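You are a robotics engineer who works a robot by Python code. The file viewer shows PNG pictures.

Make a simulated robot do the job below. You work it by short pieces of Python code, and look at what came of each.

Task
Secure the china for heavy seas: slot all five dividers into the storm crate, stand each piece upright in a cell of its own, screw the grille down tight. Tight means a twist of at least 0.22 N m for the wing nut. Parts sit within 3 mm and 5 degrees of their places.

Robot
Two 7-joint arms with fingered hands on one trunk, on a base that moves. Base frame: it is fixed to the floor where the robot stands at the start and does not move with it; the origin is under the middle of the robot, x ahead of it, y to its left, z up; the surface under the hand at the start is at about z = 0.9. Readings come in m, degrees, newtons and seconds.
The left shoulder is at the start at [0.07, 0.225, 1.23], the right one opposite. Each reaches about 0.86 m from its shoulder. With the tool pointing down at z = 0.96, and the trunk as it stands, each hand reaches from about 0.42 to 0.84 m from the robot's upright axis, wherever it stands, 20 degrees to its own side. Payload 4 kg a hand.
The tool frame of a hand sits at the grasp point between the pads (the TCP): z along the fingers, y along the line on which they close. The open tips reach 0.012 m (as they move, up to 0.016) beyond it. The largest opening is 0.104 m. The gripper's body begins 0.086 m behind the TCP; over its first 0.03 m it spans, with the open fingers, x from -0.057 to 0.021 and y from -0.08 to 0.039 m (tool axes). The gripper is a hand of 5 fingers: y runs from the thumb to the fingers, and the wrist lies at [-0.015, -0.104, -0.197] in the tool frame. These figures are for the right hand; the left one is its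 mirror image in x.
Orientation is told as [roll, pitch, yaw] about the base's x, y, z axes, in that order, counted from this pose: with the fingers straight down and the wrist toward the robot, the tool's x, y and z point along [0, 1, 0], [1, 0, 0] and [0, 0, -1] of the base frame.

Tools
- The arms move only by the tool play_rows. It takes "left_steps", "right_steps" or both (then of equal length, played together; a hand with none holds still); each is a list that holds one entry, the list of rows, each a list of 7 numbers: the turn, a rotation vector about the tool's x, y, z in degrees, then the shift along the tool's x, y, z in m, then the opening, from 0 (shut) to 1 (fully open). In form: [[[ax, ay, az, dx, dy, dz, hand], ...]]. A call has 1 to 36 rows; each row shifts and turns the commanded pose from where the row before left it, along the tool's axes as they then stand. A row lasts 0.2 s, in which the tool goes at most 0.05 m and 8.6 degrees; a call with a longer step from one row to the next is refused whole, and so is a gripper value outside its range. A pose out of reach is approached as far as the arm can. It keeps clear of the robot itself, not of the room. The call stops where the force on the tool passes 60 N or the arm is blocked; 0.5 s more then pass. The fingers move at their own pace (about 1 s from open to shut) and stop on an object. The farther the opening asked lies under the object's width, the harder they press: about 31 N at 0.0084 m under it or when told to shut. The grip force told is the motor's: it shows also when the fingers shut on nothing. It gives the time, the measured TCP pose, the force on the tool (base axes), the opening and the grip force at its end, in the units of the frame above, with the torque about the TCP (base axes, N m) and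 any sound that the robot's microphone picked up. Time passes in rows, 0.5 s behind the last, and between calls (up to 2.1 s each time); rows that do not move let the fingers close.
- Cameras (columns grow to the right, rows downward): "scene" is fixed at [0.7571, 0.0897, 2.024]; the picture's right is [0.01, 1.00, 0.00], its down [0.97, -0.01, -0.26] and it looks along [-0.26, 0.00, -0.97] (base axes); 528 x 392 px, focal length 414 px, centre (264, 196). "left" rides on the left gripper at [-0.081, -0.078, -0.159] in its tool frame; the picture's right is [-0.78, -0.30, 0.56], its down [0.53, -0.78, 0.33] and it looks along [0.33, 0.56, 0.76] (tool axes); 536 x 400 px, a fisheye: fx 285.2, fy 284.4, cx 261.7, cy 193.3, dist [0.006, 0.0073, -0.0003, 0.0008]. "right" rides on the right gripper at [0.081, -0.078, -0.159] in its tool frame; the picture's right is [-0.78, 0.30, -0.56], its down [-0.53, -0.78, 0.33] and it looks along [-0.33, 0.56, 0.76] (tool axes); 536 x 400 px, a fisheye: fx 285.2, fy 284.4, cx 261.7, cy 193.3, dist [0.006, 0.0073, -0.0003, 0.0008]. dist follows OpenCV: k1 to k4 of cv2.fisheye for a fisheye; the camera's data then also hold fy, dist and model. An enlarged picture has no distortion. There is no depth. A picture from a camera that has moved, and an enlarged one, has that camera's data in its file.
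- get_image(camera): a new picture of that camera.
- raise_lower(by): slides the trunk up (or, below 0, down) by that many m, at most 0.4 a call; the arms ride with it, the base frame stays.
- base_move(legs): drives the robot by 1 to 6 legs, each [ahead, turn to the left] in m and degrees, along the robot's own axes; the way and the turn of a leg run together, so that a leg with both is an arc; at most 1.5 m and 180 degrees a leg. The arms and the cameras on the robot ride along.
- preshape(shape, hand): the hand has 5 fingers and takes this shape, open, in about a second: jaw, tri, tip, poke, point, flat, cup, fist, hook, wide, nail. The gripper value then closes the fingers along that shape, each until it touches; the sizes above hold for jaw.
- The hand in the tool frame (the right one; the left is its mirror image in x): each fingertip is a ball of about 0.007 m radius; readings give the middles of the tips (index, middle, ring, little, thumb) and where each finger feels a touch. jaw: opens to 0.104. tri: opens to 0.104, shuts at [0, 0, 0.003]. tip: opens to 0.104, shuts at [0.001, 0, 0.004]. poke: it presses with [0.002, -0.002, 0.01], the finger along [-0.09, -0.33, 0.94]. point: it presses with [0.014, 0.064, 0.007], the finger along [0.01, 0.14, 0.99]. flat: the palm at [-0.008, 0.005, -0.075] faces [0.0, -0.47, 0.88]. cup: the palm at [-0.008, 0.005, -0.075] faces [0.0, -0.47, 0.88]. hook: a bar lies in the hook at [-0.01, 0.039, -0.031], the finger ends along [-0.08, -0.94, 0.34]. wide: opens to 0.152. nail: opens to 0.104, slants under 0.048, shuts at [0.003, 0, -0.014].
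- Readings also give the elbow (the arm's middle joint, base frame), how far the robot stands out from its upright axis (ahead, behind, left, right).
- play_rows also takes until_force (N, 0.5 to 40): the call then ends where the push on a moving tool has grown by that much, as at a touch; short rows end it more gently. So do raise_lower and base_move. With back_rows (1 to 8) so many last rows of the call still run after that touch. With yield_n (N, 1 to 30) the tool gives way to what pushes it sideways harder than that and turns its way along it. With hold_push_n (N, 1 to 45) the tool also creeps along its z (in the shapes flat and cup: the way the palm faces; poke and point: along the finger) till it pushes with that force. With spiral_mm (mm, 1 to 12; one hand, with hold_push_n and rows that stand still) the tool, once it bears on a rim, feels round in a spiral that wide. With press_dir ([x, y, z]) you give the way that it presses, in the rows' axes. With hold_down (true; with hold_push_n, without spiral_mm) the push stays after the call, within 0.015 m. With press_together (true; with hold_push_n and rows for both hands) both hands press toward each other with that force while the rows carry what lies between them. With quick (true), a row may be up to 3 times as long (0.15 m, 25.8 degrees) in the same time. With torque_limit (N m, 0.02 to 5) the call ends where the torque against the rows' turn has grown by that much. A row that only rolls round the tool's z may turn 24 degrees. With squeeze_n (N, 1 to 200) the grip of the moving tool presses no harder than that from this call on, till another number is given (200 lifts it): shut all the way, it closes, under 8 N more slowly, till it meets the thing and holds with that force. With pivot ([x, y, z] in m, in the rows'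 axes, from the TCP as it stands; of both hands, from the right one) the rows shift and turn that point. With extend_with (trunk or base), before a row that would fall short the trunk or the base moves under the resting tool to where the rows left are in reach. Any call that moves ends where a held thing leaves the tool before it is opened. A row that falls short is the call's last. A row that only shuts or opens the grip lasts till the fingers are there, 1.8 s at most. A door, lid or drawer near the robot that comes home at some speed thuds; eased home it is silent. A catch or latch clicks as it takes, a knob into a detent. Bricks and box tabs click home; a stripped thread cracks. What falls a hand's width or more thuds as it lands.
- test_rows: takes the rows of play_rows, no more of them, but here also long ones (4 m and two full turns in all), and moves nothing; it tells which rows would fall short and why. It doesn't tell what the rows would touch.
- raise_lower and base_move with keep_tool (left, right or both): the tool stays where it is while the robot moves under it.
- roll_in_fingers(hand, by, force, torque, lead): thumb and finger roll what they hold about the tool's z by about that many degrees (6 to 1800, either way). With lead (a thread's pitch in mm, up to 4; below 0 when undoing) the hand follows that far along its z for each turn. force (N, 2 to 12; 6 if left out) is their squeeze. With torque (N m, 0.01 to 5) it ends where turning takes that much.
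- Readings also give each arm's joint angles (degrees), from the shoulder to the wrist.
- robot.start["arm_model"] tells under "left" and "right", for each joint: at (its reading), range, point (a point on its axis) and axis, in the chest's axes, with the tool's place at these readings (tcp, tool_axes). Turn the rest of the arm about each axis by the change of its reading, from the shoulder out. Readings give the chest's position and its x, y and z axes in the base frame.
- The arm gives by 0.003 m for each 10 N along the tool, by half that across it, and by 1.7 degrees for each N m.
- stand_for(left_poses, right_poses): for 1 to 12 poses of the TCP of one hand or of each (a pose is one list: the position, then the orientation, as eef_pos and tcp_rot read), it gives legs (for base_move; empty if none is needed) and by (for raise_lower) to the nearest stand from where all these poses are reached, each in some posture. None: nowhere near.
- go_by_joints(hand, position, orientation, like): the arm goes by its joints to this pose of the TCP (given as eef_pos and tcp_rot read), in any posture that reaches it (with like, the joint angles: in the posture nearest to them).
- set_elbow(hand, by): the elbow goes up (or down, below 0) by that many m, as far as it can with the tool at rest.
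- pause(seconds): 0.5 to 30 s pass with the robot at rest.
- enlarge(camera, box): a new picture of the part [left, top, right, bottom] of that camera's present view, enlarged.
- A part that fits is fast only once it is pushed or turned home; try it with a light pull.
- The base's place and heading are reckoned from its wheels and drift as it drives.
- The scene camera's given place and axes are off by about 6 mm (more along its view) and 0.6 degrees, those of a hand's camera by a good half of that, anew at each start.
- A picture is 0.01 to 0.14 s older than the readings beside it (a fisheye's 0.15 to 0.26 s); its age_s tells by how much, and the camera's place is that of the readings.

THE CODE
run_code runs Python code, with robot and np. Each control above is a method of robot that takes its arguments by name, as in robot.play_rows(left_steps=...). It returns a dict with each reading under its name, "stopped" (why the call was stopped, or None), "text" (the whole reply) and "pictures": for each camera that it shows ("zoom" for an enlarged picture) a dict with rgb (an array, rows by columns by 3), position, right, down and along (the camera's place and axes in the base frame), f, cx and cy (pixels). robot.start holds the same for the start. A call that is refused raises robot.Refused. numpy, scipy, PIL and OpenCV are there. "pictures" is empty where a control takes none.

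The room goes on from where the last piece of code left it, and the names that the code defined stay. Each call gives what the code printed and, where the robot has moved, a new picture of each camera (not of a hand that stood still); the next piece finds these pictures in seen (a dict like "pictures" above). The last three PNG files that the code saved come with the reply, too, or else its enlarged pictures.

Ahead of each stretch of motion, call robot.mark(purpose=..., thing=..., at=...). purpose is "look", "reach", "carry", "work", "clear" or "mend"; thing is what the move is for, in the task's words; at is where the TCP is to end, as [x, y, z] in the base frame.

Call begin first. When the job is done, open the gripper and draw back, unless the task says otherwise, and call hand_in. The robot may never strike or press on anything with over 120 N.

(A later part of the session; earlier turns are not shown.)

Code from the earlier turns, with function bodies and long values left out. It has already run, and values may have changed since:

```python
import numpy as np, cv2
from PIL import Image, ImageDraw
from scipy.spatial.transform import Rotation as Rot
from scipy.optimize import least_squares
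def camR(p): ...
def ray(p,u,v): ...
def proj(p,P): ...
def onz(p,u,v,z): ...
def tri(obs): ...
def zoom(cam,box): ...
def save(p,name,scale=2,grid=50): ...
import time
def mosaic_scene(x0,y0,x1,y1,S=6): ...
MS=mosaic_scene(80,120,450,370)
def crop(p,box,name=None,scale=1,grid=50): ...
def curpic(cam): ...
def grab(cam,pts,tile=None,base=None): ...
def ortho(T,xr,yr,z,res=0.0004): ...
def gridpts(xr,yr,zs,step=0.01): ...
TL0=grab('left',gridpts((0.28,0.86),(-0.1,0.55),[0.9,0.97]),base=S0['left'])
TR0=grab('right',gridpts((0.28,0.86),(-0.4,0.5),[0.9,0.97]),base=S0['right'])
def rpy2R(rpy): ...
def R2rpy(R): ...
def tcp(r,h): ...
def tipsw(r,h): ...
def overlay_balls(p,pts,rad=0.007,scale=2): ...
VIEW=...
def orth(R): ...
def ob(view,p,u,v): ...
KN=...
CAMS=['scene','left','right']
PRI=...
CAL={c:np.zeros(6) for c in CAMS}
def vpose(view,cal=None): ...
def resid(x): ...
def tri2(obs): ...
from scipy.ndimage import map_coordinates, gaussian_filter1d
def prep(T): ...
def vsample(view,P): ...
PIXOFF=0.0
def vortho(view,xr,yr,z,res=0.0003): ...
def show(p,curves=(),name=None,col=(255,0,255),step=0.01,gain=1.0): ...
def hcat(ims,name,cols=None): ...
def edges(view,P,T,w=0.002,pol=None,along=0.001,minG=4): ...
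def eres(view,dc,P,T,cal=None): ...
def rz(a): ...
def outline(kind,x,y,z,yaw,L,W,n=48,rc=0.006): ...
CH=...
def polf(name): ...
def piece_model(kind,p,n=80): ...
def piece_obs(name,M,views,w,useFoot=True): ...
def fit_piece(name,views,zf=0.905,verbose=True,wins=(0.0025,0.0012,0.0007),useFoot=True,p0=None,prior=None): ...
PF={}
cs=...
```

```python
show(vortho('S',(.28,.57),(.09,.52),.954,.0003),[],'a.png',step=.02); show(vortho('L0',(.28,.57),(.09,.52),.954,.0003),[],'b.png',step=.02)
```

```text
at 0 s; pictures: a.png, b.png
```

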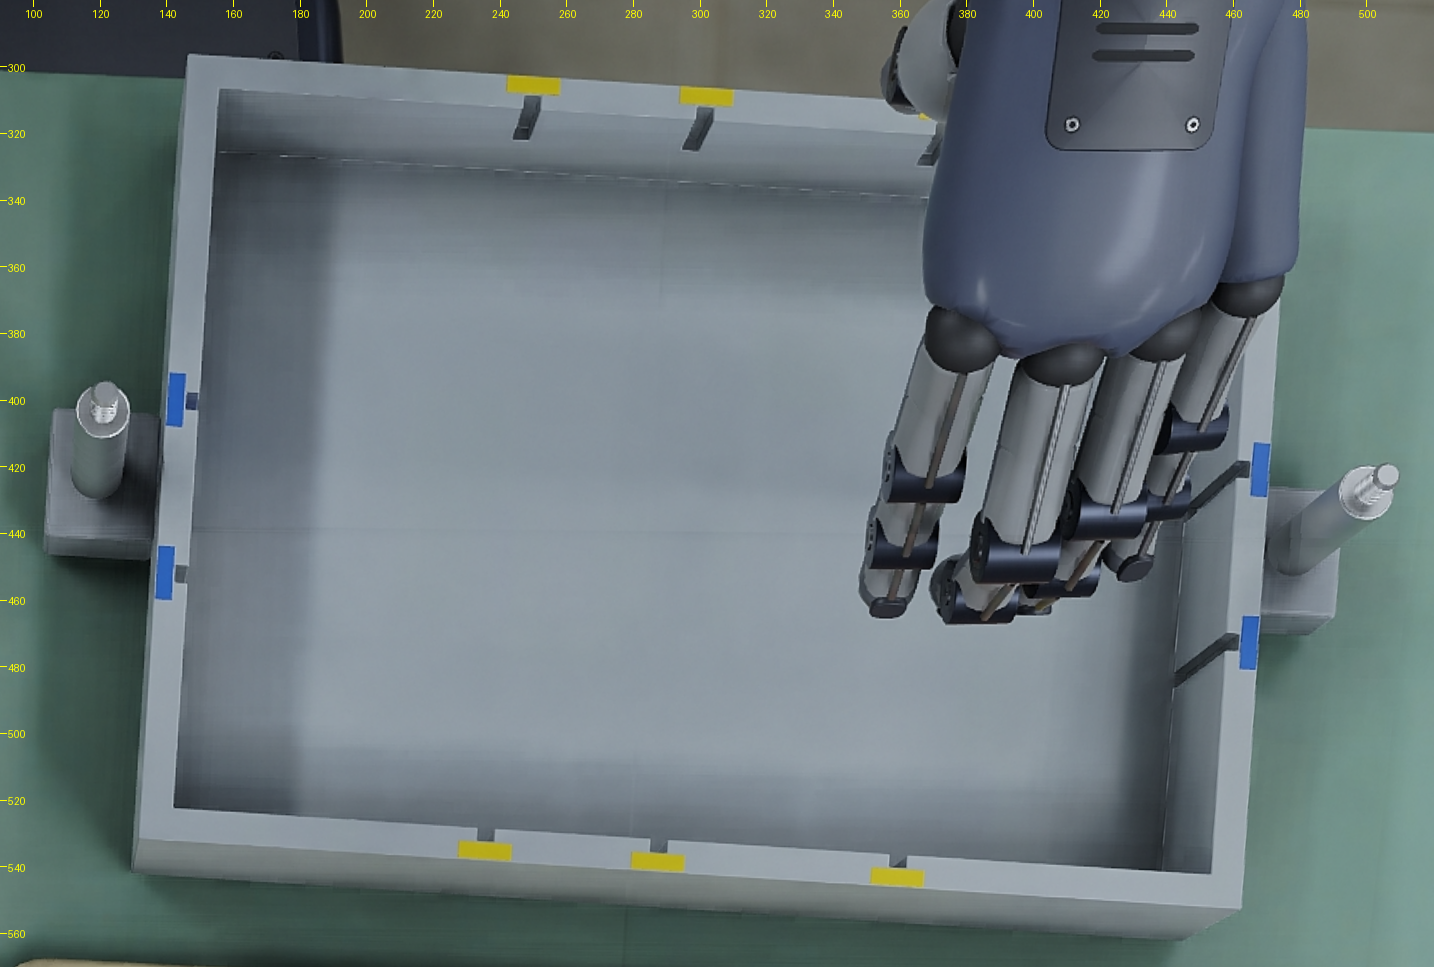

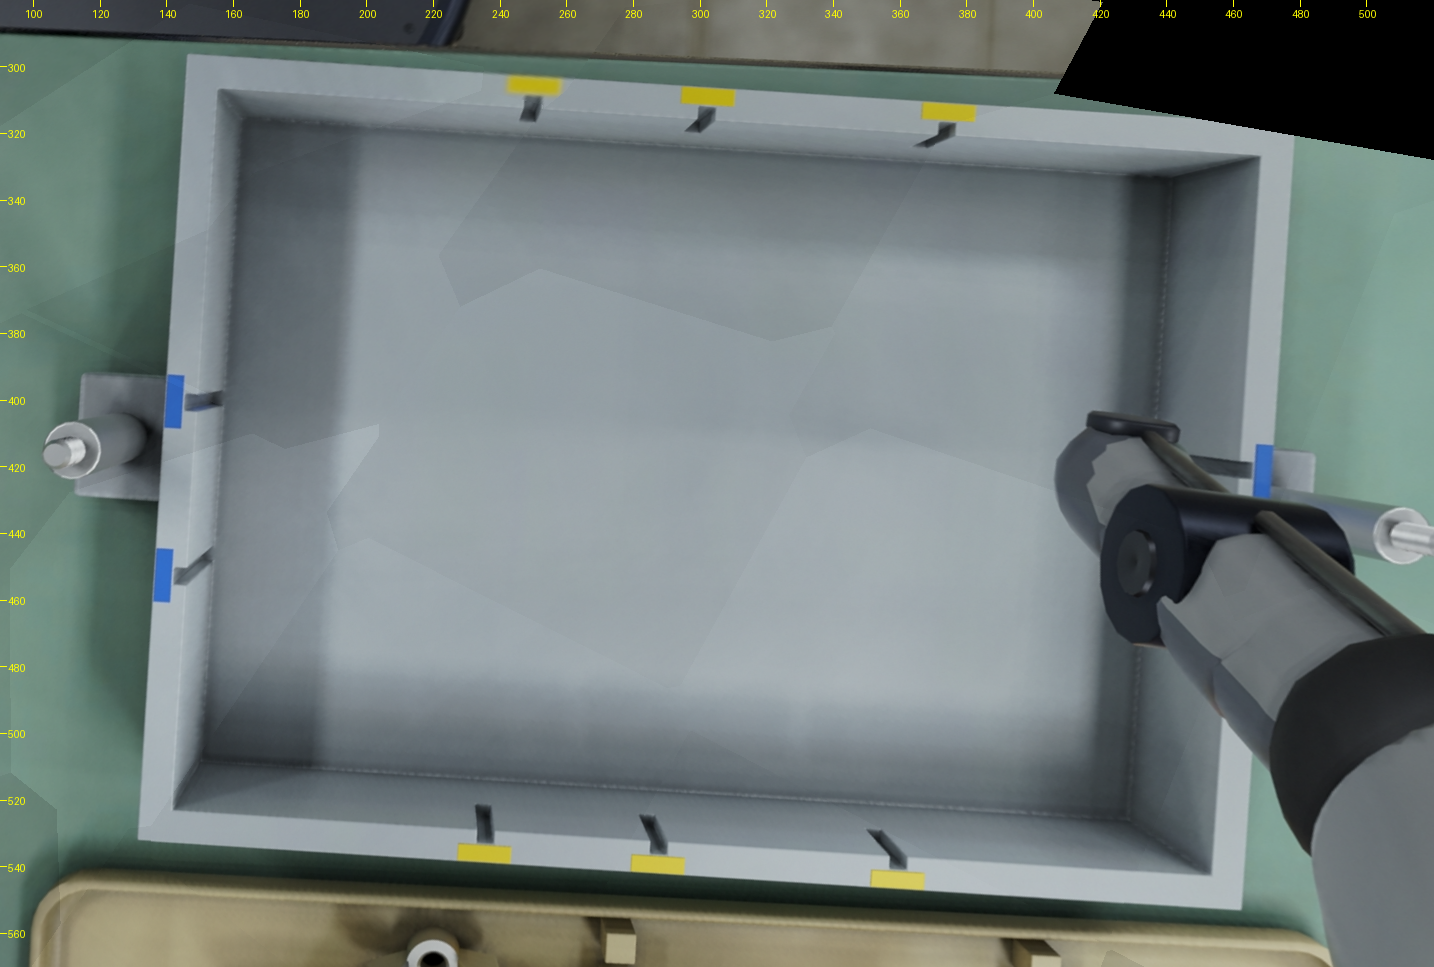

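```python
AM=robot.start['arm_model']
def rotm(ax,a):
    K=np.array([[0,-ax[2],ax[1]],[ax[2],0,-ax[0]],[-ax[1],ax[0],0]]); return np.eye(3)+np.sin(a)*K+(1-np.cos(a))*K@K
def fk(h,q,jac=False):
    m=AM[h]; R=np.eye(3); t=np.zeros(3); pts=[];axs=[]
    for i in range(7):
        p=np.array(m['point'][i]); a=np.array(m['axis'][i]); a=a/np.linalg.norm(a)
        pts.append(R@p+t); axs.append(R@a)
        Ri=rotm(a,np.radians(q[i]-m['at'][i])); t=t+R@(p-Ri@p); R=R@Ri
    P=R@np.array(m['tcp'])+t; Rt=R@orth(np.array(m['tool_axes']).T)
    if jac:
        J=np.array([np.r_[np.cross(a,P-p),a] for p,a in zip(pts,axs)]).T
        return P,Rt,J,pts
    return P,Rt
def ik(h,P,R,q0,chest=(0,0,1.23),hd=0,it=60,mid=0.02):
    Rb=rz(hd); P=Rb.T@(np.array(P)-chest); R=Rb.T@R
    rng=np.array(AM[h]['range']); q=np.array(q0,float); c=rng.mean(1); hw=(rng[:,1]-rng[:,0])/2
    for i in range(it):
        p,Rt,J,pts=fk(h,q,True); e=np.r_[P-p,0.3*Rot.from_matrix(R@Rt.T).as_rotvec()]; J=J.copy(); J[3:]*=0.3
        u=(q-c)/hw; Wd=np.ones(7)
        dq=J.T@np.linalg.solve(J@J.T+1e-4*np.eye(6),e)
        N=np.eye(7)-np.linalg.pinv(J)@J; dq+=N@(-u**5*0.15)*(1 if i<it-8 else 0)
        q=np.clip(q+np.degrees(np.clip(dq,-.3,.3)),rng[:,0]+1,rng[:,1]-1)
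    p,Rt,J,pts=fk(h,q,True); e=np.r_[P-p,0.3*Rot.from_matrix(R@Rt.T).as_rotvec()]
    return q,np.linalg.norm(e),Rb@pts[3]+chest
qL=np.array(AM['left']['at']); qR=np.array(AM['right']['at'])
for cz in (1.23,1.33,1.42):
  for sgn in (-1,1):
    q,e,el=ik('left',[.70,.345,.94],rpy2R([0,0,-3]),qL,(0,0,cz)); print('cz',cz,'sgn',sgn,'grasp',q.round(),round(e,4),el)
    for f in np.linspace(0,1,13)[1:]:
        P=np.array([.70,.345,1.06])*(1-f)+f*np.array([.46,.30,1.06])
        q,e,el=ik('left',P,rpy2R([0,0,-3+sgn*180*f]),q,(0,0,cz),it=30)
        if round(f*12)%3==0: print('   ',round(f*180),q.round(),round(e,4),el)
    q,e,el=ik('left',[.46,.30,.945],rpy2R([0,0,177]),q,(0,0,cz)); print('  place',q.round(),round(e,4),el)
```

```text
cz 1.23 sgn -1 grasp [ 57.  40. -45.  68.  50. -63.  13.] 0.0 [0.2947 0.4284 1.0986]
    45 [ 71.  50. -50.  70.  90. -78. -35.] 0.0 [0.2872 0.4661 1.1677]
    90 [ 79.  49. -64.  62. 112. -96. -77.] 0.0 [0.2982 0.4614 1.1951]
    135 [  92.   47.  -88.   66.  124. -110. -112.] 0.0 [0.3089 0.453  1.2383]
    180 [ 105.   46. -108.   85.  123. -114. -142.] 0.0015 [0.3054 0.4498 1.2867]
  place [  88.   46. -103.   83.  111. -107. -145.] 0.0 [0.3136 0.4479 1.2175]
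cz 1.23 sgn 1 grasp [ 57.  40. -45.  68.  50. -63.  13.] 0.0 [0.2947 0.4284 1.0986]
    45 [ 80.  47. -71.  89.  46. -95.  76.] 0.0 [0.3059 0.4538 1.196 ]
    90 [ 107.   40. -110.   87.   75. -106.  130.] 0.0 [0.3271 0.4205 1.2997]
    135 [ 116.   33. -128.   82.  110. -108.  169.] 0.0 [0.3319 0.39   1.3458]
    180 [ 136.   24. -146.   90.  151.  -91.  171.] 0.2325 [0.2935 0.3508 1.4385]
  place [ 123.   24. -146.   90.  148.  -78.  171.] 0.2424 [0.3359 0.3497 1.3815]
cz 1.33 sgn -1 grasp [ 50.  36. -45.  58.  48. -51.  10.] 0.0 [0.2896 0.4063 1.1625]
    45 [ 58.  47. -45.  68.  86. -70. -40.] 0.0 [0.2754 0.4576 1.2167]
    90 [ 65.  47. -56.  61. 105. -90. -83.] 0.0 [0.2915 0.4531 1.2402]
    135 [  78.   46.  -82.   65.  116. -104. -117.] 0.0 [0.3083 0.4489 1.2829]
    180 [  90.   46. -102.   84.  112. -108. -144.] 0.0 [0.3124 0.4495 1.3244]
  place [  74.   42.  -98.   75.  102. -101. -149.] 0.0 [0.3178 0.431  1.257 ]
cz 1.33 sgn 1 grasp [ 50.  36. -45.  58.  48. -51.  10.] 0.0 [0.2896 0.4063 1.1625]
    45 [ 59.  43. -55.  87.  31. -91.  74.] 0.0 [0.292  0.4374 1.2086]
    90 [  84.   41.  -94.   86.   58. -107.  130.] 0.0 [0.3313 0.4251 1.3013]
    135 [ 101.   34. -121.   81.   99. -104.  171.] 0.012 [0.3486 0.3973 1.3729]
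    180 [ 125.   24. -146.   90.  148.  -80.  171.] 0.2424 [0.3303 0.3503 1.4904]
  place [ 108.   23. -146.   82.  145.  -70.  171.] 0.2256 [0.3687 0.3428 1.4079]
cz 1.42 sgn -1 grasp [ 48.  28. -48.  41.  52. -37.   1.] 0.0 [0.301  0.3693 1.233 ]
    45 [ 50.  43. -44.  61.  85. -63. -48.] 0.0 [0.2715 0.44   1.2705]
    90 [ 56.  41. -51.  53.  98. -86. -91.] 0.0 [0.2912 0.4307 1.2863]
    135 [  67.   42.  -77.   57.  108. -100. -123.] 0.0 [0.3099 0.43   1.3222]
    180 [  77.   43.  -99.   78.  104. -102. -148.] 0.0 [0.3163 0.4369 1.36  ]
  place [  63.   35.  -94.   62.   95.  -96. -156.] 0.0 [0.3187 0.3999 1.2907]
cz 1.42 sgn 1 grasp [ 48.  28. -48.  41.  52. -37.   1.] 0.0 [0.301  0.3693 1.233 ]
    45 [ 47.  38. -49.  81.  20. -83.  73.] 0.0 [0.2752 0.4146 1.2437]
    90 [  54.   34.  -62.   80.   29. -111.  119.] 0.0 [0.305  0.3968 1.2638]
    135 [  78.   35.  -99.   74.   80. -108.  171.] 0.009 [0.3433 0.3997 1.3575]
    180 [ 112.   23. -146.   84.  146.  -72.  171.] 0.2332 [0.3616 0.345  1.5188]
  place [  91.   21. -146.   67.  143.  -68.  171.] 0.1746 [0.3829 0.3304 1.4081]
at 0 s; pictures: none, as the robot has not moved
```

```python
show(vortho('S',(.55,.90),(.06,.53),.949,.00033),[],'a.png',step=.02,gain=1.2); show(vortho('S',(.55,.90),(.06,.53),.914,.00033),[],'b.png',step=.02,gain=1.2); show(vortho('L0',(.55,.75),(.12,.53),.949,.0003),[],'c.png',step=.02,gain=1.2)
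```

```text
at 0 s; pictures: a.png, b.png, c.png
```

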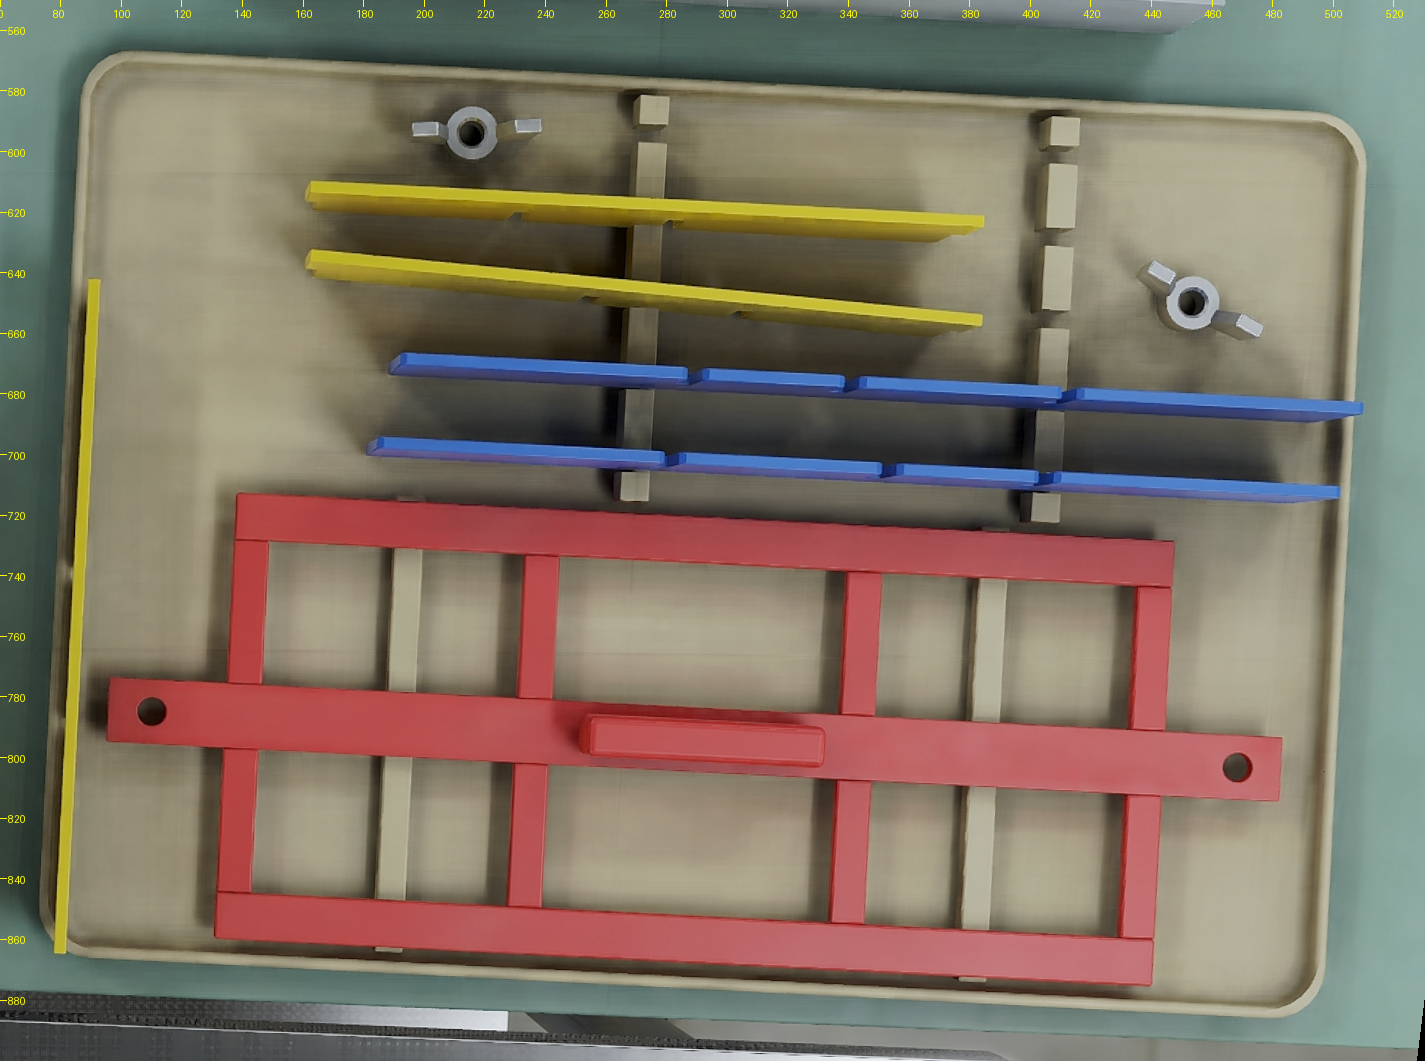

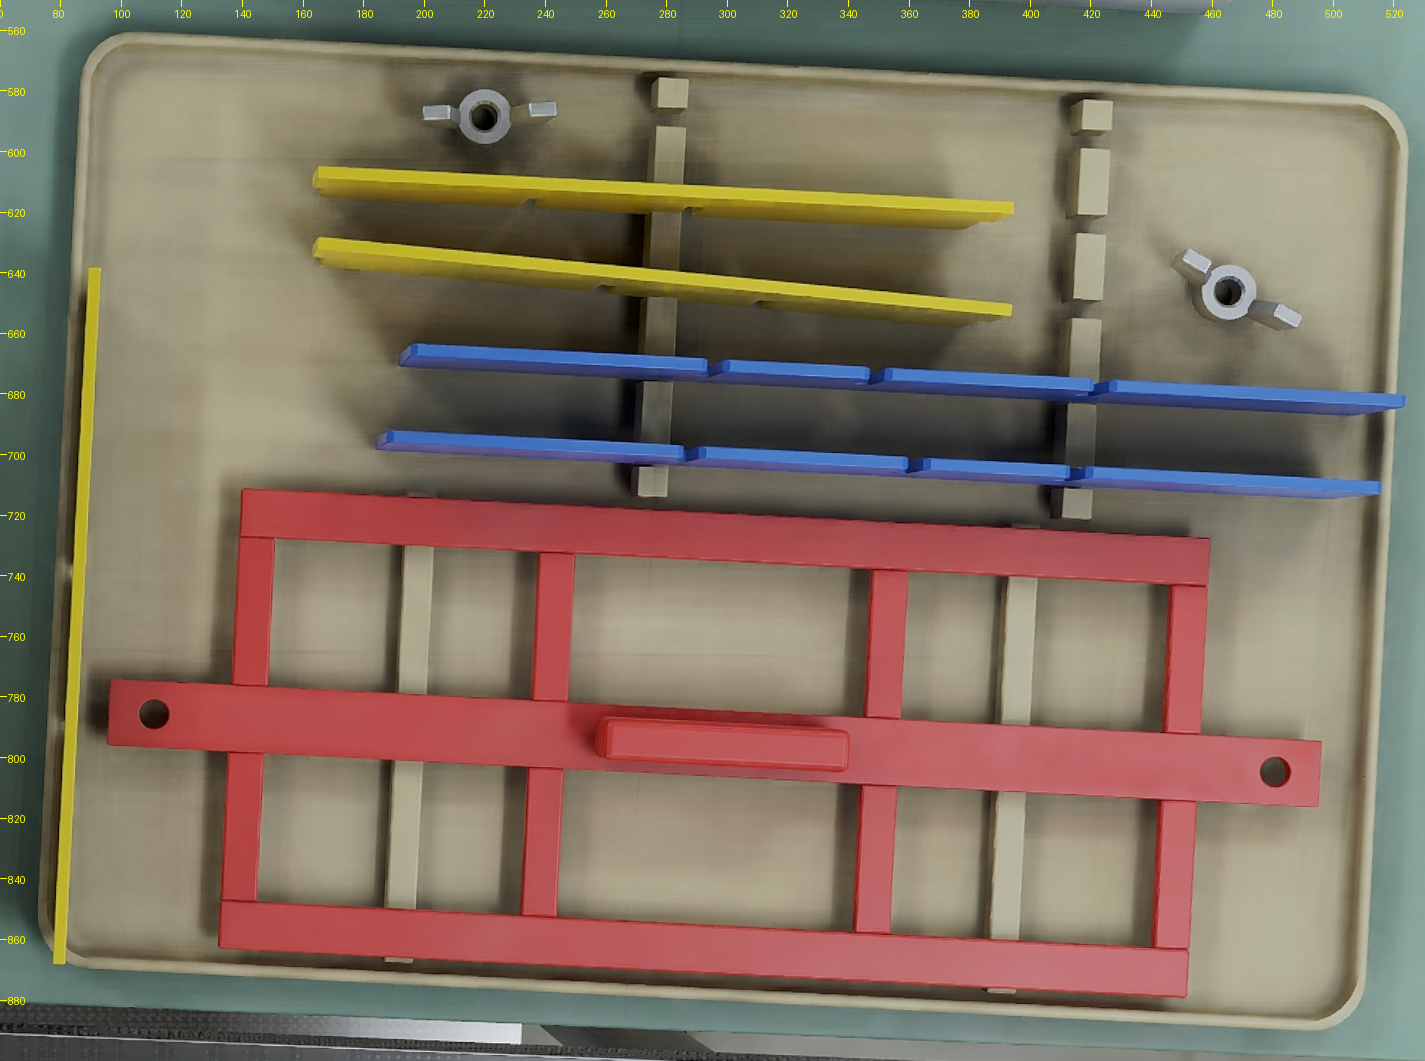

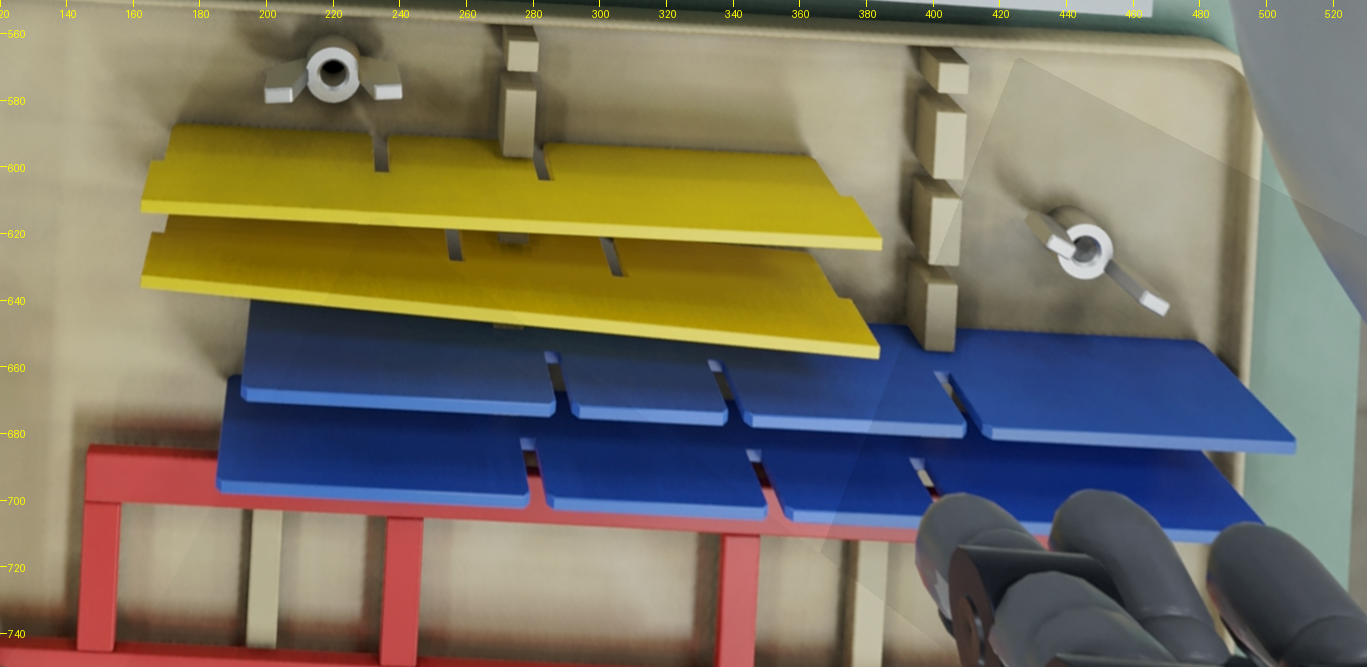

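```python
from scipy.spatial.transform import Slerp
LAST={'r':robot.start}
def upd(r,quiet=False,hands=('left','right')):
    LAST['r']=r
    if not quiet:
        for h in hands:
            print(h,'pos',np.array(r[h+'_eef_pos']),'rot',r[h+'_tcp_rot'],'F',r[h+'_ft_force'],'M',r[h+'_moment'],'w',r[h+'_width'],'g',r[h+'_grip_force'])
        print('t',r['time'],'stopped',r['stopped'])
    return r
def Y(yaw,pitch=0,roll=0): return rpy2R([roll,pitch,yaw])
def rows_from(poses,p,R):
    out=[]
    for P,Q,g in poses:
        a=np.degrees(Rot.from_matrix(R.T@Q).as_rotvec()); d=R.T@(np.array(P)-p)
        out.append([float(v) for v in np.r_[a,d,np.clip(g,0,1)]]); p=np.array(P,float); R=Q
    return out
def plan(p,R,g,wps,v=0.045,w=8.0,blend=0.03,ease=2):
    """smooth path through waypoints (pos,R,open); returns poses per row"""
    W=[(np.array(p,float),R,g)]+[(np.array(a,float),b,c) for a,b,c in wps]
    segs=[]
    for (a,Ra,ga),(b,Rb,gb) in zip(W[:-1],W[1:]):
        ang=np.degrees(Rot.from_matrix(Ra.T@Rb).magnitude()); segs.append(max(np.linalg.norm(b-a)/v,ang/w,1e-3))
    S=np.r_[0,np.cumsum(segs)]
    sl=Slerp(S,Rot.from_matrix(np.array([x[1] for x in W]))); PP=np.array([x[0] for x in W]); GG=np.array([x[2] for x in W])
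    lin=lambda s: np.array([np.interp(s,S,PP[:,k]) for k in range(3)])
    def pos(s):
        for i in range(1,len(W)-1):
            la=np.linalg.norm(PP[i]-PP[i-1]); lb=np.linalg.norm(PP[i+1]-PP[i])
            if la<1e-6 or lb<1e-6: continue
            da=min(blend/la,0.5)*segs[i-1]; db=min(blend/lb,0.5)*segs[i]
            if S[i]-da<s<S[i]+db:
                t=0.5*(s-S[i]+da)/da if s<S[i] else 0.5+0.5*(s-S[i])/db
                return (1-t)**2*lin(S[i]-da)+2*t*(1-t)*PP[i]+t*t*lin(S[i]+db)
        return lin(s)
    n=max(1,int(np.ceil(S[-1])))
    while True:
        wt=np.array([min(1,(i+1)/(ease+1),(n-i)/(ease+1)) for i in range(n)])
        if wt.sum()>=S[-1]: break
        n+=1
    ss=np.minimum(np.cumsum(wt)/wt.sum()*S[-1],S[-1])
    return [(pos(s),sl(s).as_matrix(),float(np.interp(s,S,GG))) for s in ss]
GRIP={'left':1.0,'right':1.0}
def mv(h,wps,v=0.045,w=8.0,blend=0.03,ease=2,test=False,quiet=False,hold=0,start=None,**kw):
    p,R=start or tcp(LAST['r'],h)
    poses=plan(p,R,GRIP[h],wps,v,w,blend,ease); rows=rows_from(poses,p,R)
    rows+=[[0,0,0,0,0,0,rows[-1][6]]]*hold
    if test: 
        r=robot.test_rows(**{h+'_steps':[rows]}); print(len(rows),r['text']); return r
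    assert len(rows)<=36,len(rows)
    r=robot.play_rows(**{h+'_steps':[rows]},**kw); GRIP[h]=wps[-1][2]
    return upd(r,quiet,(h,))
def tst(h,wps):
    p,R=tcp(LAST['r'],h); r=robot.test_rows(**{h+'_steps':[rows_from(wps,p,R)]}); print(r['text']); return r
b2=[.7042,.343]
tst('left',[([*b2,1.0],Y(-3),.1),([*b2,.943],Y(-3),.1),([*b2,1.02],Y(-3),0),([.62,.33,1.02],Y(-63),0),([.54,.315,1.02],Y(-123),0),([.462,.302,1.02],Y(-183.6),0),([.462,.302,.948],Y(-183.6),0)])
tst('left',[([*b2,1.0],Y(-3),.1),([*b2,.943],Y(-3),.1),([*b2,1.02],Y(-3),0),([.62,.33,1.02],Y(-63),0),([.54,.315,1.02],Y(-123),0),([.41,.305,1.02],Y(-183.6),0),([.41,.305,.948],Y(-183.6),0)])
tst('left',[([.617,.273,1.0],Y(-3),.1),([.617,.273,.943],Y(-3),.1),([.617,.273,1.02],Y(-3),0),([.428,.366,1.02],Y(86.4),0),([.428,.366,.948],Y(86.4),0)])
tst('left',[([.645,.273,1.0],Y(-3),.1),([.645,.273,1.02],Y(-3),0),([.42,.243,1.02],Y(-93.6),0),([.42,.243,.948],Y(-93.6),0)])
tst('left',[([.753,.085,1.0],Y(-93),.1),([.753,.085,.943],Y(-93),0)])
tst('left',[([.795,.297,1.0],Y(-3),.1),([.795,.297,.93],Y(-3),0)])
```

```text
every row is in reach
left fingertips at the last pose, as now bent (base frame): [[0.405, 0.312, 0.944], [0.403, 0.295, 0.943], [0.401, 0.278, 0.947], [0.403, 0.263, 0.966], [0.521, 0.298, 0.945]]
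every row is in reach
left fingertips at the last pose, as now bent (base frame): [[0.353, 0.315, 0.944], [0.351, 0.298, 0.943], [0.349, 0.281, 0.947], [0.351, 0.266, 0.966], [0.469, 0.301, 0.945]]
every row is in reach
left fingertips at the last pose, as now bent (base frame): [[0.438, 0.424, 0.944], [0.421, 0.426, 0.943], [0.404, 0.428, 0.947], [0.389, 0.426, 0.966], [0.425, 0.307, 0.945]]
every row is in reach
left fingertips at the last pose, as now bent (base frame): [[0.411, 0.186, 0.944], [0.427, 0.184, 0.943], [0.444, 0.182, 0.947], [0.46, 0.184, 0.966], [0.424, 0.302, 0.945]]
left hand would fall short: row 1, 2 (row 1: the arm is stretched; short by 0.055 m and 12.0 degrees; no clear posture reaches the last pose from here; it does with the base 0.2 m ahead and 0.0 to the left; with extend_with the robot looks for a place from which the rows are in reach)
left fingertips at the last pose, as now bent (base frame): [[0.744, 0.028, 0.939], [0.761, 0.026, 0.938], [0.778, 0.024, 0.942], [0.793, 0.026, 0.961], [0.756, 0.144, 0.94]]
every row is in reach
left fingertips at the last pose, as now bent (base frame): [[0.853, 0.288, 0.926], [0.855, 0.305, 0.925], [0.857, 0.322, 0.929], [0.854, 0.337, 0.948], [0.736, 0.3, 0.927]]
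at 0 s; pictures: scene
```

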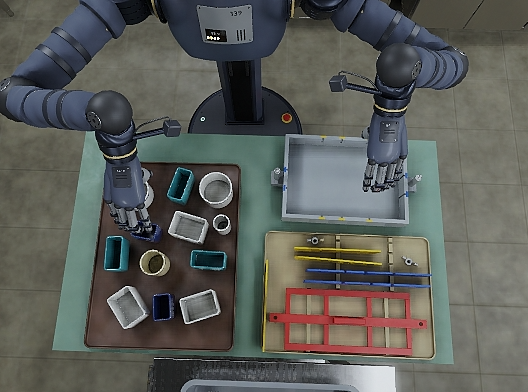

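```python
PIXOFF=-0.5
def seg(a,b,step=0.006,m=0.003):
    a=np.array(a,float);b=np.array(b,float);L=np.linalg.norm(b-a); n=max(2,int((L-2*m)/step)+1); t=(b-a)/L
    s=np.linspace(m,L-m,n) if L>2.5*m else np.array([L*.4,L*.6]); return a+s[:,None]*t,np.tile(t,(len(s),1))
def rectE(u0,u1,v0,v1,z=0,step=0.006):
    c=[(u0,v0,z),(u1,v0,z),(u1,v1,z),(u0,v1,z)]; S=[seg(c[i],c[(i+1)%4],step) for i in range(4)]
    return np.vstack([s[0] for s in S]),np.vstack([s[1] for s in S])
def box_sil(lo,hi,Cl,step=0.005):
    """silhouette edges of an axis-aligned box seen from Cl; T oriented so that T x ray points into the box"""
    lo=np.array(lo,float);hi=np.array(hi,float);ctr=(lo+hi)/2; P=[];T=[]
    for ax in range(3):
        a,b=[k for k in range(3) if k!=ax]
        for sa in (0,1):
            for sb in (0,1):
                fa=(Cl[a]>hi[a]) if sa else (Cl[a]<lo[a]); fb=(Cl[b]>hi[b]) if sb else (Cl[b]<lo[b])
                if fa==fb: continue
                p=np.zeros(3);p[a]=(hi if sa else lo)[a];p[b]=(hi if sb else lo)[b]; q=p.copy();p[ax]=lo[ax];q[ax]=hi[ax]
                s,t=seg(p,q,step,m=0.003); mid=(p+q)/2
                if np.cross(t[0],mid-Cl)@(ctr-mid)<0: t=-t
                P.append(s);T.append(t)
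    return np.vstack(P),np.vstack(T)
COL={'blue':(lambda c:c[...,2]-c[...,0],lambda c:(c[...,2]-c[...,0])/(c[...,2]+c[...,0]+15),0.2),
     'yellow':(lambda c:(c[...,0]+c[...,1])/2-1.2*c[...,2],lambda c:((c[...,0]+c[...,1])/2-c[...,2])/((c[...,0]+c[...,1])/2+c[...,2]+15),0.3),
     'red':(lambda c:c[...,0]-c[...,1],lambda c:(c[...,0]-c[...,1])/(c[...,0]+c[...,1]+15),0.22)}
# object frames: u (x) across, v (y) along, z up from the top face
BOX={'blue':[((-.002,-.15925,-.045),(.002,.15925,0))],
     'yellow':[((-.002,-.11125,-.0225),(.002,.11125,0)),((-.002,-.107,-.045),(.002,.107,-.0225))],
     'red':[((-.076,-.16,-.004),(-.060,.16,0)),((.060,-.16,-.004),(.076,.16,0)),((-.011,-.2,-.004),(.011,.2,0))]+[((-.06,v-.006,-.004),(.06,v+.006,0)) for v in (-.154,-.053,.053,.154)]}
def opose(p): return np.array(p[:3]), rz(p[3])@Rot.from_rotvec(np.radians([p[4],p[5],0])).as_matrix()
OBJ={}
def addobj(name,kind,p,sg): OBJ[name]=dict(kind=kind,p=np.array(p,float),p0=np.array(p,float),sg=np.array(sg,float),obs={})
def measure(name,view,w):
    o=OBJ[name]; t,R=opose(o['p']); C,_=vpose(view); Cl=R.T@(C-t)
    if o['kind']=='crate':
        A=rectE(-.118,.118,-.166,.166); B=rectE(-.108,.108,-.156,.156); Pl=np.r_[A[0],B[0]];Tl=np.r_[A[1],B[1]]
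        keep=np.ones(len(Pl),bool)
        for vv in (-.062,-.010,.062): keep&=~((abs(Pl[:,1]-vv)<.011)&(abs(Pl[:,0])>.1))
        keep&=~((Pl[:,0]>-.026)&(Pl[:,0]<.05)&(abs(Pl[:,1])>.15)&((abs(Pl[:,1])>.16)|(abs(Pl[:,0]+.014)<.005)|(abs(Pl[:,0]-.038)<.005)))
        Pl=Pl[keep];Tl=Tl[keep]
        dc,ok,G=edges(view,Pl@R.T+t,Tl@R.T,w=w,minG=10)
    else:
        S=[box_sil(lo,hi,Cl) for lo,hi in BOX[o['kind']]]; Pl=np.vstack([s[0] for s in S]);Tl=np.vstack([s[1] for s in S])
        lin,nrm,th=COL[o['kind']]; P=Pl@R.T+t;T=Tl@R.T
        dc,ok,G=edges(view,P,T,w=w,pol=lin,minG=10)
        _,Rv=vpose(view); d=dc@Rv.T; E=C+d*np.linalg.norm(P-C,axis=1)[:,None]; n=np.cross(T,d); n/=np.linalg.norm(n,axis=1)[:,None]
        ci=nrm(vsample(view,E+.0012*n)); co=nrm(vsample(view,E-.0012*n))
        ok&=(ci>th)&(co<th*0.9)
    o['obs'][view]=(Pl[ok],Tl[ok],dc[ok]); return ok.sum()
VN={}  # per-view pose noise
EPO={0:np.zeros(3)}
def vpose(view,cal=None,vn=None,epo=None):
    cal=cal or CAL; vn=VN if vn is None else vn; v=VIEW[view]; c=cal[v['cam']]+vn.get(view,0)
    return v['C']+v['R']@c[:3], v['R']@Rot.from_rotvec(c[3:]).as_matrix()
def ores(o,p,poses):
    t,R=opose(p); r=[]
    for v,(Pl,Tl,dc) in o['obs'].items():
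        if len(Pl)==0: continue
        C,Rv=poses[v]; d=dc@Rv.T; n=np.cross(Tl@R.T,d); n/=np.linalg.norm(n,axis=1)[:,None]
        r.append(((Pl@R.T+t-C)*n).sum(1))
    return np.concatenate(r) if r else np.zeros(0)
OSC=np.array([.001,.001,.001,.3,.3,.3])
def fitobj(name,views,wins=(.003,.0015,.0008),verbose=True):
    o=OBJ[name]
    for w in wins:
        ns=[measure(name,v,w) for v in views]; poses={v:vpose(v) for v in o['obs']}; p=o['p']
        f=lambda d:np.r_[ores(o,p+d*OSC,poses)/.0003,(p+d*OSC-o['p0'])/o['sg']]
        s=least_squares(f,np.zeros(6),loss='cauchy'); o['p']=p+s.x*OSC
    r=ores(o,o['p'],poses)
    if verbose: print(name,o['p'],'n',dict(zip(views,ns)),'med|r|mm %.2f'%(np.median(abs(r))*1000))
    return o['p']
def wire(name,step=0.002):
    o=OBJ[name]; t,R=opose(o['p']); out=[]
    if o['kind']=='crate': out=[rectE(-.118,.118,-.166,.166,0,step)[0],rectE(-.108,.108,-.156,.156,0,step)[0]]
    else:
        for lo,hi in BOX[o['kind']]: out+=[rectE(lo[0],hi[0],lo[1],hi[1],z,step)[0] for z in (lo[2],hi[2])]
    return np.vstack(out)@R.T+t
flat=[.01,.01,.01,3,.03,.03]
addobj('crate','crate',[.4247,.3045,.954,-3.58,0,0],flat)
addobj('grille0','red',[.795,.2962,.914,-2.9,0,0],flat)
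stand=[.01,.01,.01,3,.05,1.0]
addobj('b1t','blue',[.6765,.350,.949,-2.9,0,0],stand); addobj('b2t','blue',[.7042,.343,.949,-2.9,0,0],stand)
addobj('y1t','yellow',[.6172,.2735,.949,-2.9,0,0],stand); addobj('y2t','yellow',[.645,.2732,.949,-5.5,0,0],stand); addobj('y3t','yellow',[.7532,.0853,.949,-92.9,0,0],stand)
for n in OBJ: fitobj(n,['S','L0'] if n=='crate' else ['S','L0','R0'])
def bundle(names,verbose=True,free=CAMS):
    views=sorted(set(v for n in names for v in OBJ[n]['obs'])|set(o[0][0] for o in KN)); hv=[v for v in views if VIEW[v]['cam']!='scene']
    csc=np.array([.001]*3+[.001]*3); nsg=np.array([.0003]*3+[np.radians(.05)]*3)
    def unpack(x):
        cal={c:CAL[c]+x[6*i:6*i+6]*csc*(c in free) for i,c in enumerate(CAMS)}; k=18
        vn={v:VN.get(v,0)+x[k+6*i:k+6*i+6]*csc for i,v in enumerate(hv)}; k+=6*len(hv)
        ps={n:OBJ[n]['p']+x[k+6*i:k+6*i+6]*OSC for i,n in enumerate(names)}
        return cal,vn,ps
    def f(x):
        cal,vn,ps=unpack(x); poses={v:vpose(v,cal,vn) for v in views}; r=[]
        for n in names:
            e=ores(OBJ[n],ps[n],poses)/.0003; r.append(0.35*np.sign(e)*np.sqrt(np.log1p(e*e))); r.append((ps[n]-OBJ[n]['p0'])/OBJ[n]['sg'])
        for (v,dc),W,s in KN:
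            C,R=vpose(v,cal,{}); r.append(np.cross(R@dc,W-C)/s)
        for c in CAMS: r.append(cal[c]/PRI[c])
        for v in hv: r.append(vn[v]/nsg)
        return np.concatenate(r)
    s=least_squares(f,np.zeros(18+6*len(hv)+6*len(names)),max_nfev=25)
    cal,vn,ps=unpack(s.x); CAL.update(cal); VN.update(vn)
    for n in names: OBJ[n]['p']=ps[n]
    if verbose:
        for c in CAMS: print(c,CAL[c][:3]*1000,np.degrees(CAL[c][3:]))
        poses={v:vpose(v) for v in views}; sd=np.sqrt(np.diag(np.linalg.pinv(s.jac.T@s.jac)))[18+6*len(hv):].reshape(-1,6)
        for n,e in zip(names,sd): print(n,OBJ[n]['p'],'med %.2f'%(np.median(abs(ores(OBJ[n],OBJ[n]['p'],poses)))*1000),'sd',e[:3].round(2))
        print('view noise',{v:(np.round(np.linalg.norm(VN[v][:3])*1000,2),np.round(np.degrees(np.linalg.norm(VN[v][3:])),2)) for v in hv})
bundle(list(OBJ))
for n in OBJ:
    for v in list(OBJ[n]['obs']): measure(n,v,.0008)
bundle(list(OBJ))
show(vortho('L0',(.55,.9),(.05,.53),.949,.0004),[wire(n) for n in OBJ],'c.png',step=.02,gain=1.2)
```

```text
crate [ 0.4246  0.3045  0.9548 -3.6441 -0.1111  0.2805] n {'S': np.int64(249), 'L0': np.int64(263)} med|r|mm 0.16
grille0 [ 0.7953  0.2958  0.9142 -2.9448  0.0067  0.1257] n {'S': np.int64(473), 'L0': np.int64(312), 'R0': np.int64(318)} med|r|mm 0.10
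b1t [ 0.6765  0.3515  0.948  -2.9626 -0.0154  0.0217] n {'S': np.int64(142), 'L0': np.int64(37), 'R0': np.int64(15)} med|r|mm 0.06
b2t [ 0.7042  0.3435  0.9481 -2.9645  0.0032 -0.0476] n {'S': np.int64(131), 'L0': np.int64(61), 'R0': np.int64(50)} med|r|mm 0.06
y1t [ 0.6174  0.2734  0.9485 -2.9893 -0.0133  0.2794] n {'S': np.int64(102), 'L0': np.int64(63), 'R0': np.int64(43)} med|r|mm 0.11
y2t [ 0.645   0.2731  0.9487 -5.6094  0.0592  0.2139] n {'S': np.int64(76), 'L0': np.int64(61), 'R0': np.int64(40)} med|r|mm 0.10
y3t [  0.7531   0.085    0.9483 -92.9756  -0.25     0.2624] n {'S': np.int64(138), 'L0': np.int64(105), 'R0': np.int64(72)} med|r|mm 0.17
scene [-4.5775  3.1597  4.8125] [-0.0489 -0.1547  0.1559]
left [ 2.9343 -1.2029  4.3177] [ 0.0529 -0.3726  0.1937]
right [-0.3342  1.772  -3.0515] [0.0725 0.1719 0.4881]
crate [ 0.4251  0.3047  0.9548 -3.7152 -0.0012  0.0028] med 0.12 sd [0.7  0.58 0.8 ]
grille0 [ 0.7958  0.2953  0.9158 -3.0223 -0.0011  0.0015] med 0.07 sd [0.71 0.62 0.83]
b1t [ 0.6771  0.3513  0.9494 -3.0237 -0.0017  0.0417] med 0.05 sd [0.76 0.56 0.87]
b2t [ 0.7048  0.3436  0.9493 -3.0246  0.0022 -0.0291] med 0.06 sd [0.76 0.57 0.81]
y1t [ 0.6179  0.2734  0.9496 -3.011  -0.      0.2222] med 0.06 sd [0.68 0.52 0.83]
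y2t [ 0.6455  0.273   0.9497 -5.6343  0.0069  0.1029] med 0.05 sd [0.68 0.53 0.83]
y3t [  0.7538   0.0849   0.949  -93.025   -0.0016  -0.063 ] med 0.06 sd [0.63 0.57 0.88]
view noise {'L0': (np.float64(0.11), np.float64(0.01)), 'R0': (np.float64(0.1), np.float64(0.02))}
scene [-4.4004  3.3804  4.734 ] [-0.0369 -0.163   0.1588]
left [ 2.9702 -1.1896  4.3015] [ 0.0529 -0.3812  0.1942]
right [-0.291   1.787  -3.0252] [0.0728 0.1665 0.4896]
crate [ 0.4251  0.3047  0.9548 -3.7193 -0.002   0.003 ] med 0.12 sd [0.7  0.58 0.8 ]
grille0 [ 0.7958  0.2953  0.9158 -3.0248 -0.0004  0.0015] med 0.07 sd [0.71 0.62 0.83]
b1t [ 0.6771  0.3513  0.9494 -3.0238 -0.0019  0.0515] med 0.04 sd [0.76 0.56 0.87]
b2t [ 0.7048  0.3436  0.9493 -3.0256  0.002  -0.0187] med 0.06 sd [0.75 0.57 0.81]
y1t [ 0.6179  0.2734  0.9496 -3.0138  0.0004  0.2094] med 0.05 sd [0.68 0.52 0.83]
y2t [ 0.6455  0.273   0.9497 -5.6309  0.0074  0.0977] med 0.06 sd [0.68 0.53 0.83]
y3t [  0.7538   0.0849   0.9489 -93.0193  -0.0012  -0.0144] med 0.05 sd [0.63 0.56 0.88]
view noise {'L0': (np.float64(0.11), np.float64(0.01)), 'R0': (np.float64(0.11), np.float64(0.02))}
at 0 s; pictures: c.png
```

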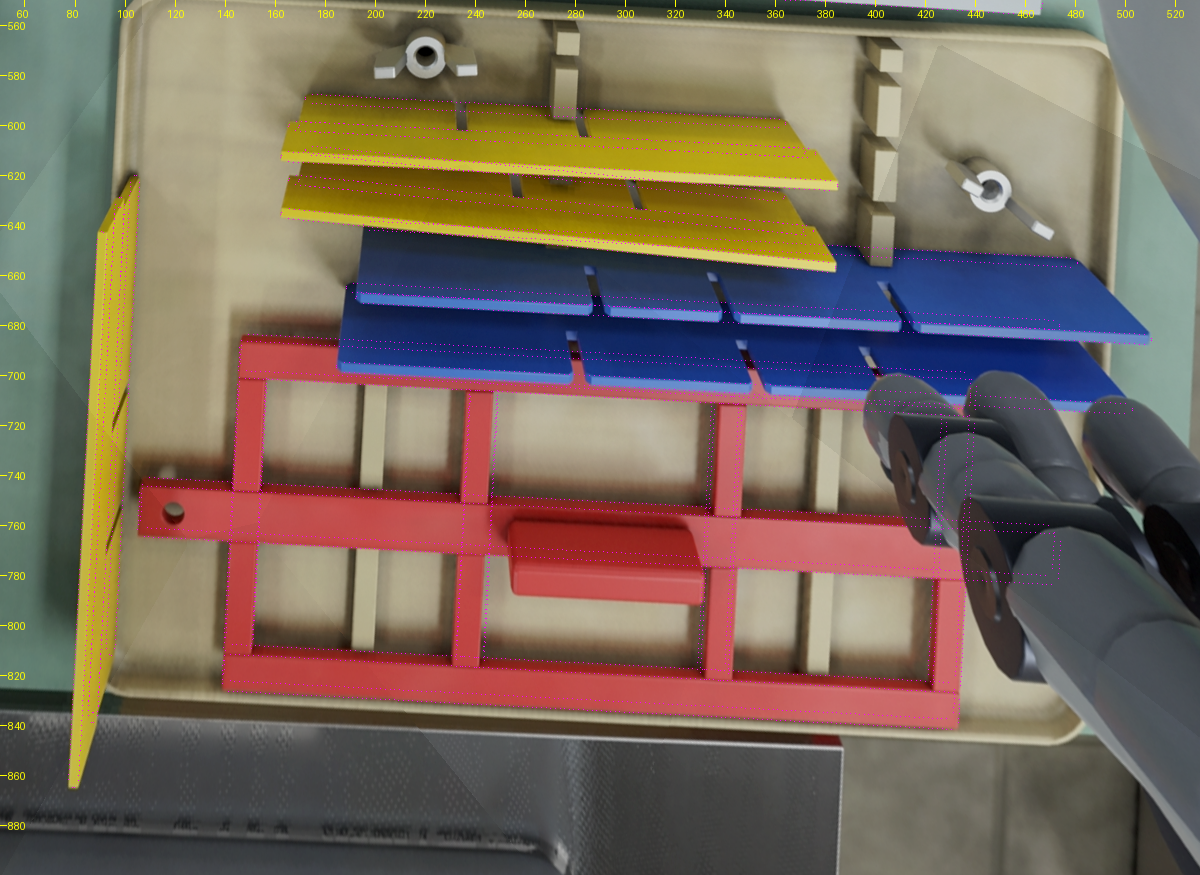

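```python
BOX['red']=BOX['red'][:3]+[((-.06,v-.006,-.004),(.06,v+.006,0)) for v in (-.154,-.055,.055,.154)]
b=OBJ['b2t']['p']
robot.mark(purpose='reach',thing='far blue divider',at=[float(b[0]),float(b[1]),0.943])
r=upd(robot.preshape(shape='tri',hand='left')); print(r['left_fingertips'])
r=mv('left',[([b[0]-.01,b[1],1.03],Y(b[3]),.2),([b[0],b[1],0.98],Y(b[3]),.11)],blend=0.04)
print(r['left_fingertips'], r['left_joint angles'], r['chest position'])
```

```text
left pos [0.4632 0.3036 1.1881] rot [0.0, 0.0, 0.0] F [-0.6, -0.8, 0.0] M [0.0, -0.02, -0.01] w 0.1018 g 0.1
right pos [ 0.5423 -0.1597  1.1801] rot [0.0, 0.0, 0.0] F [-0.5, 1.1, -0.1] M [0.0, 0.03, 0.02] w 0.1035 g 0.0
t 0.9 stopped None
[[-0.0091, 0.0583, 0.0027], [0.0092, 0.0586, 0.0047], [0.025, -0.0069, -0.0524], [0.0367, -0.0079, -0.0546], [-0.0003, -0.0594, 0.0017]]
left pos [0.7052 0.343  0.9789] rot [0.3, 0.0, -3.1] F [0.3, 0.7, -0.1] M [0.0, -0.03, 0.0] w 0.0101 g 0.2
t 3.5 stopped None
[[-0.0085, 0.0127, 0.0041], [0.0089, 0.012, 0.0041], [0.0253, -0.0073, -0.0553], [0.036, -0.0077, -0.0626], [0.0004, -0.0135, 0.0027]] [60.7, 40.2, -44.5, 68.1, 51.2, -67.3, 12.8] [-0.0008, 0.001, 1.2297]
at 4 s; pictures: scene, left
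```

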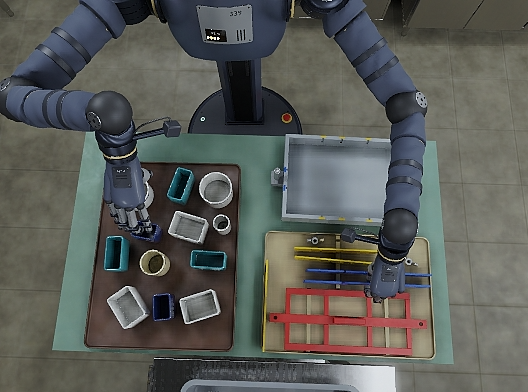

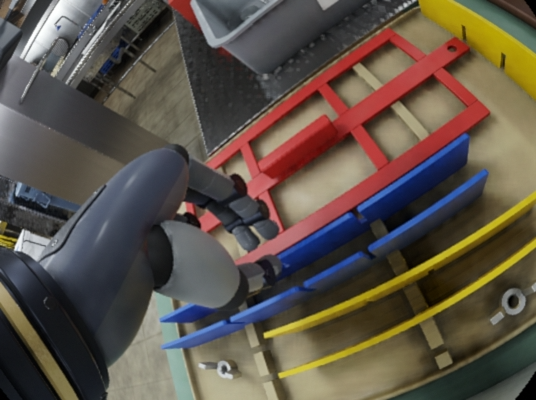

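```python
def newview(name,cam,pts,tile=None):
    r=robot.get_image(camera=cam); base=r['pictures'][cam]
    T=prep(grab(cam,np.array(pts),tile=tile,base=base))
    VIEW[name]=dict(cam=cam,C=np.array(T[0]['position'],float),R=orth(camR(T[0])),T=T,base=base)
    if 'left_eef_pos' in r: LAST['r']=r; VIEW[name]['r']=r
    return len(T)
r=robot.get_image(camera='left'); print(r.keys(), r['text'][:600])
t=time.time()
print(newview('L1','left',np.vstack([wire(n,.01) for n in ('grille0','b1t','b2t','y1t','y2t','y3t')]),tile=130),time.time()-t)
print(VIEW['L1']['C'], seen['left']['position'], VIEW['L1']['T'][0]['f'])
for n in ('grille0','b1t','b2t','y1t','y2t','y3t'): print(n,measure(n,'L1',.002))
for v in ('S','L0','R0'): measure('grille0',v,.0008)
bundle(list(OBJ))
for n in OBJ:
    for v in list(OBJ[n]['obs']): measure(n,v,.0008)
bundle(list(OBJ))
show(vortho('L1',(.58,.80),(.15,.53),.949,.0003),[wire(n) for n in OBJ],'c.png',step=.02,gain=1.2)
```

```text
dict_keys(['stopped', 'text', 'taken', 'pictures']) taken
12 18.25587511062622
[0.6227 0.265  1.1375] [0.6227 0.265  1.1375] 862.1
grille0 357
b1t 94
b2t 108
y1t 114
y2t 104
y3t 84
scene [-4.8649  2.875   4.5932] [-0.0734 -0.1297  0.2065]
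left [ 2.8983 -1.0603  4.7312] [ 0.063  -0.3596  0.2303]
right [-0.331   1.7397 -3.3116] [0.0704 0.1895 0.5457]
crate [ 0.4255  0.3049  0.955  -3.7675 -0.0026 -0.0008] med 0.12 sd [0.59 0.56 0.75]
grille0 [ 0.7962  0.2952  0.9163 -3.0805  0.0033 -0.0071] med 0.09 sd [0.59 0.49 0.74]
b1t [ 0.6776  0.3513  0.9496 -3.0787 -0.0009  0.0132] med 0.04 sd [0.62 0.51 0.77]
b2t [ 0.7053  0.3436  0.9496 -3.0775 -0.0006 -0.0273] med 0.05 sd [0.61 0.5  0.74]
y1t [ 0.6183  0.2734  0.95   -3.0677  0.0002  0.1793] med 0.07 sd [0.57 0.49 0.77]
y2t [ 0.6458  0.2731  0.9501 -5.6786  0.0074 -0.0179] med 0.06 sd [0.57 0.49 0.77]
y3t [  0.754    0.0848   0.9493 -93.0811   0.0048   0.0118] med 0.05 sd [0.57 0.47 0.77]
view noise {'L0': (np.float64(0.36), np.float64(0.06)), 'L1': (np.float64(0.43), np.float64(0.07)), 'R0': (np.float64(0.13), np.float64(0.02))}
scene [-4.9266  2.8979  4.6053] [-0.0723 -0.1272  0.2058]
left [ 2.882  -1.0559  4.707 ] [ 0.0645 -0.3562  0.2302]
right [-0.3436  1.7427 -3.3117] [0.071  0.1912 0.5465]
crate [ 0.4255  0.3049  0.955  -3.7678 -0.0026 -0.0008] med 0.12 sd [0.58 0.56 0.75]
grille0 [ 0.7962  0.2952  0.9163 -3.0802  0.0025 -0.0068] med 0.09 sd [0.59 0.49 0.74]
b1t [ 0.6776  0.3512  0.9496 -3.0795 -0.0004  0.014 ] med 0.04 sd [0.62 0.51 0.77]
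b2t [ 0.7053  0.3436  0.9496 -3.0787  0.0001 -0.0222] med 0.05 sd [0.61 0.5  0.74]
y1t [ 0.6183  0.2734  0.95   -3.0663  0.0003  0.1641] med 0.05 sd [0.57 0.49 0.77]
y2t [ 0.6458  0.273   0.9501 -5.6781  0.0076 -0.0181] med 0.06 sd [0.57 0.49 0.77]
y3t [  0.7539   0.0848   0.9493 -93.0819   0.0048   0.0098] med 0.05 sd [0.57 0.47 0.77]
view noise {'L0': (np.float64(0.34), np.float64(0.06)), 'L1': (np.float64(0.42), np.float64(0.07)), 'R0': (np.float64(0.12), np.float64(0.02))}
at 4 s; pictures: c.png
```

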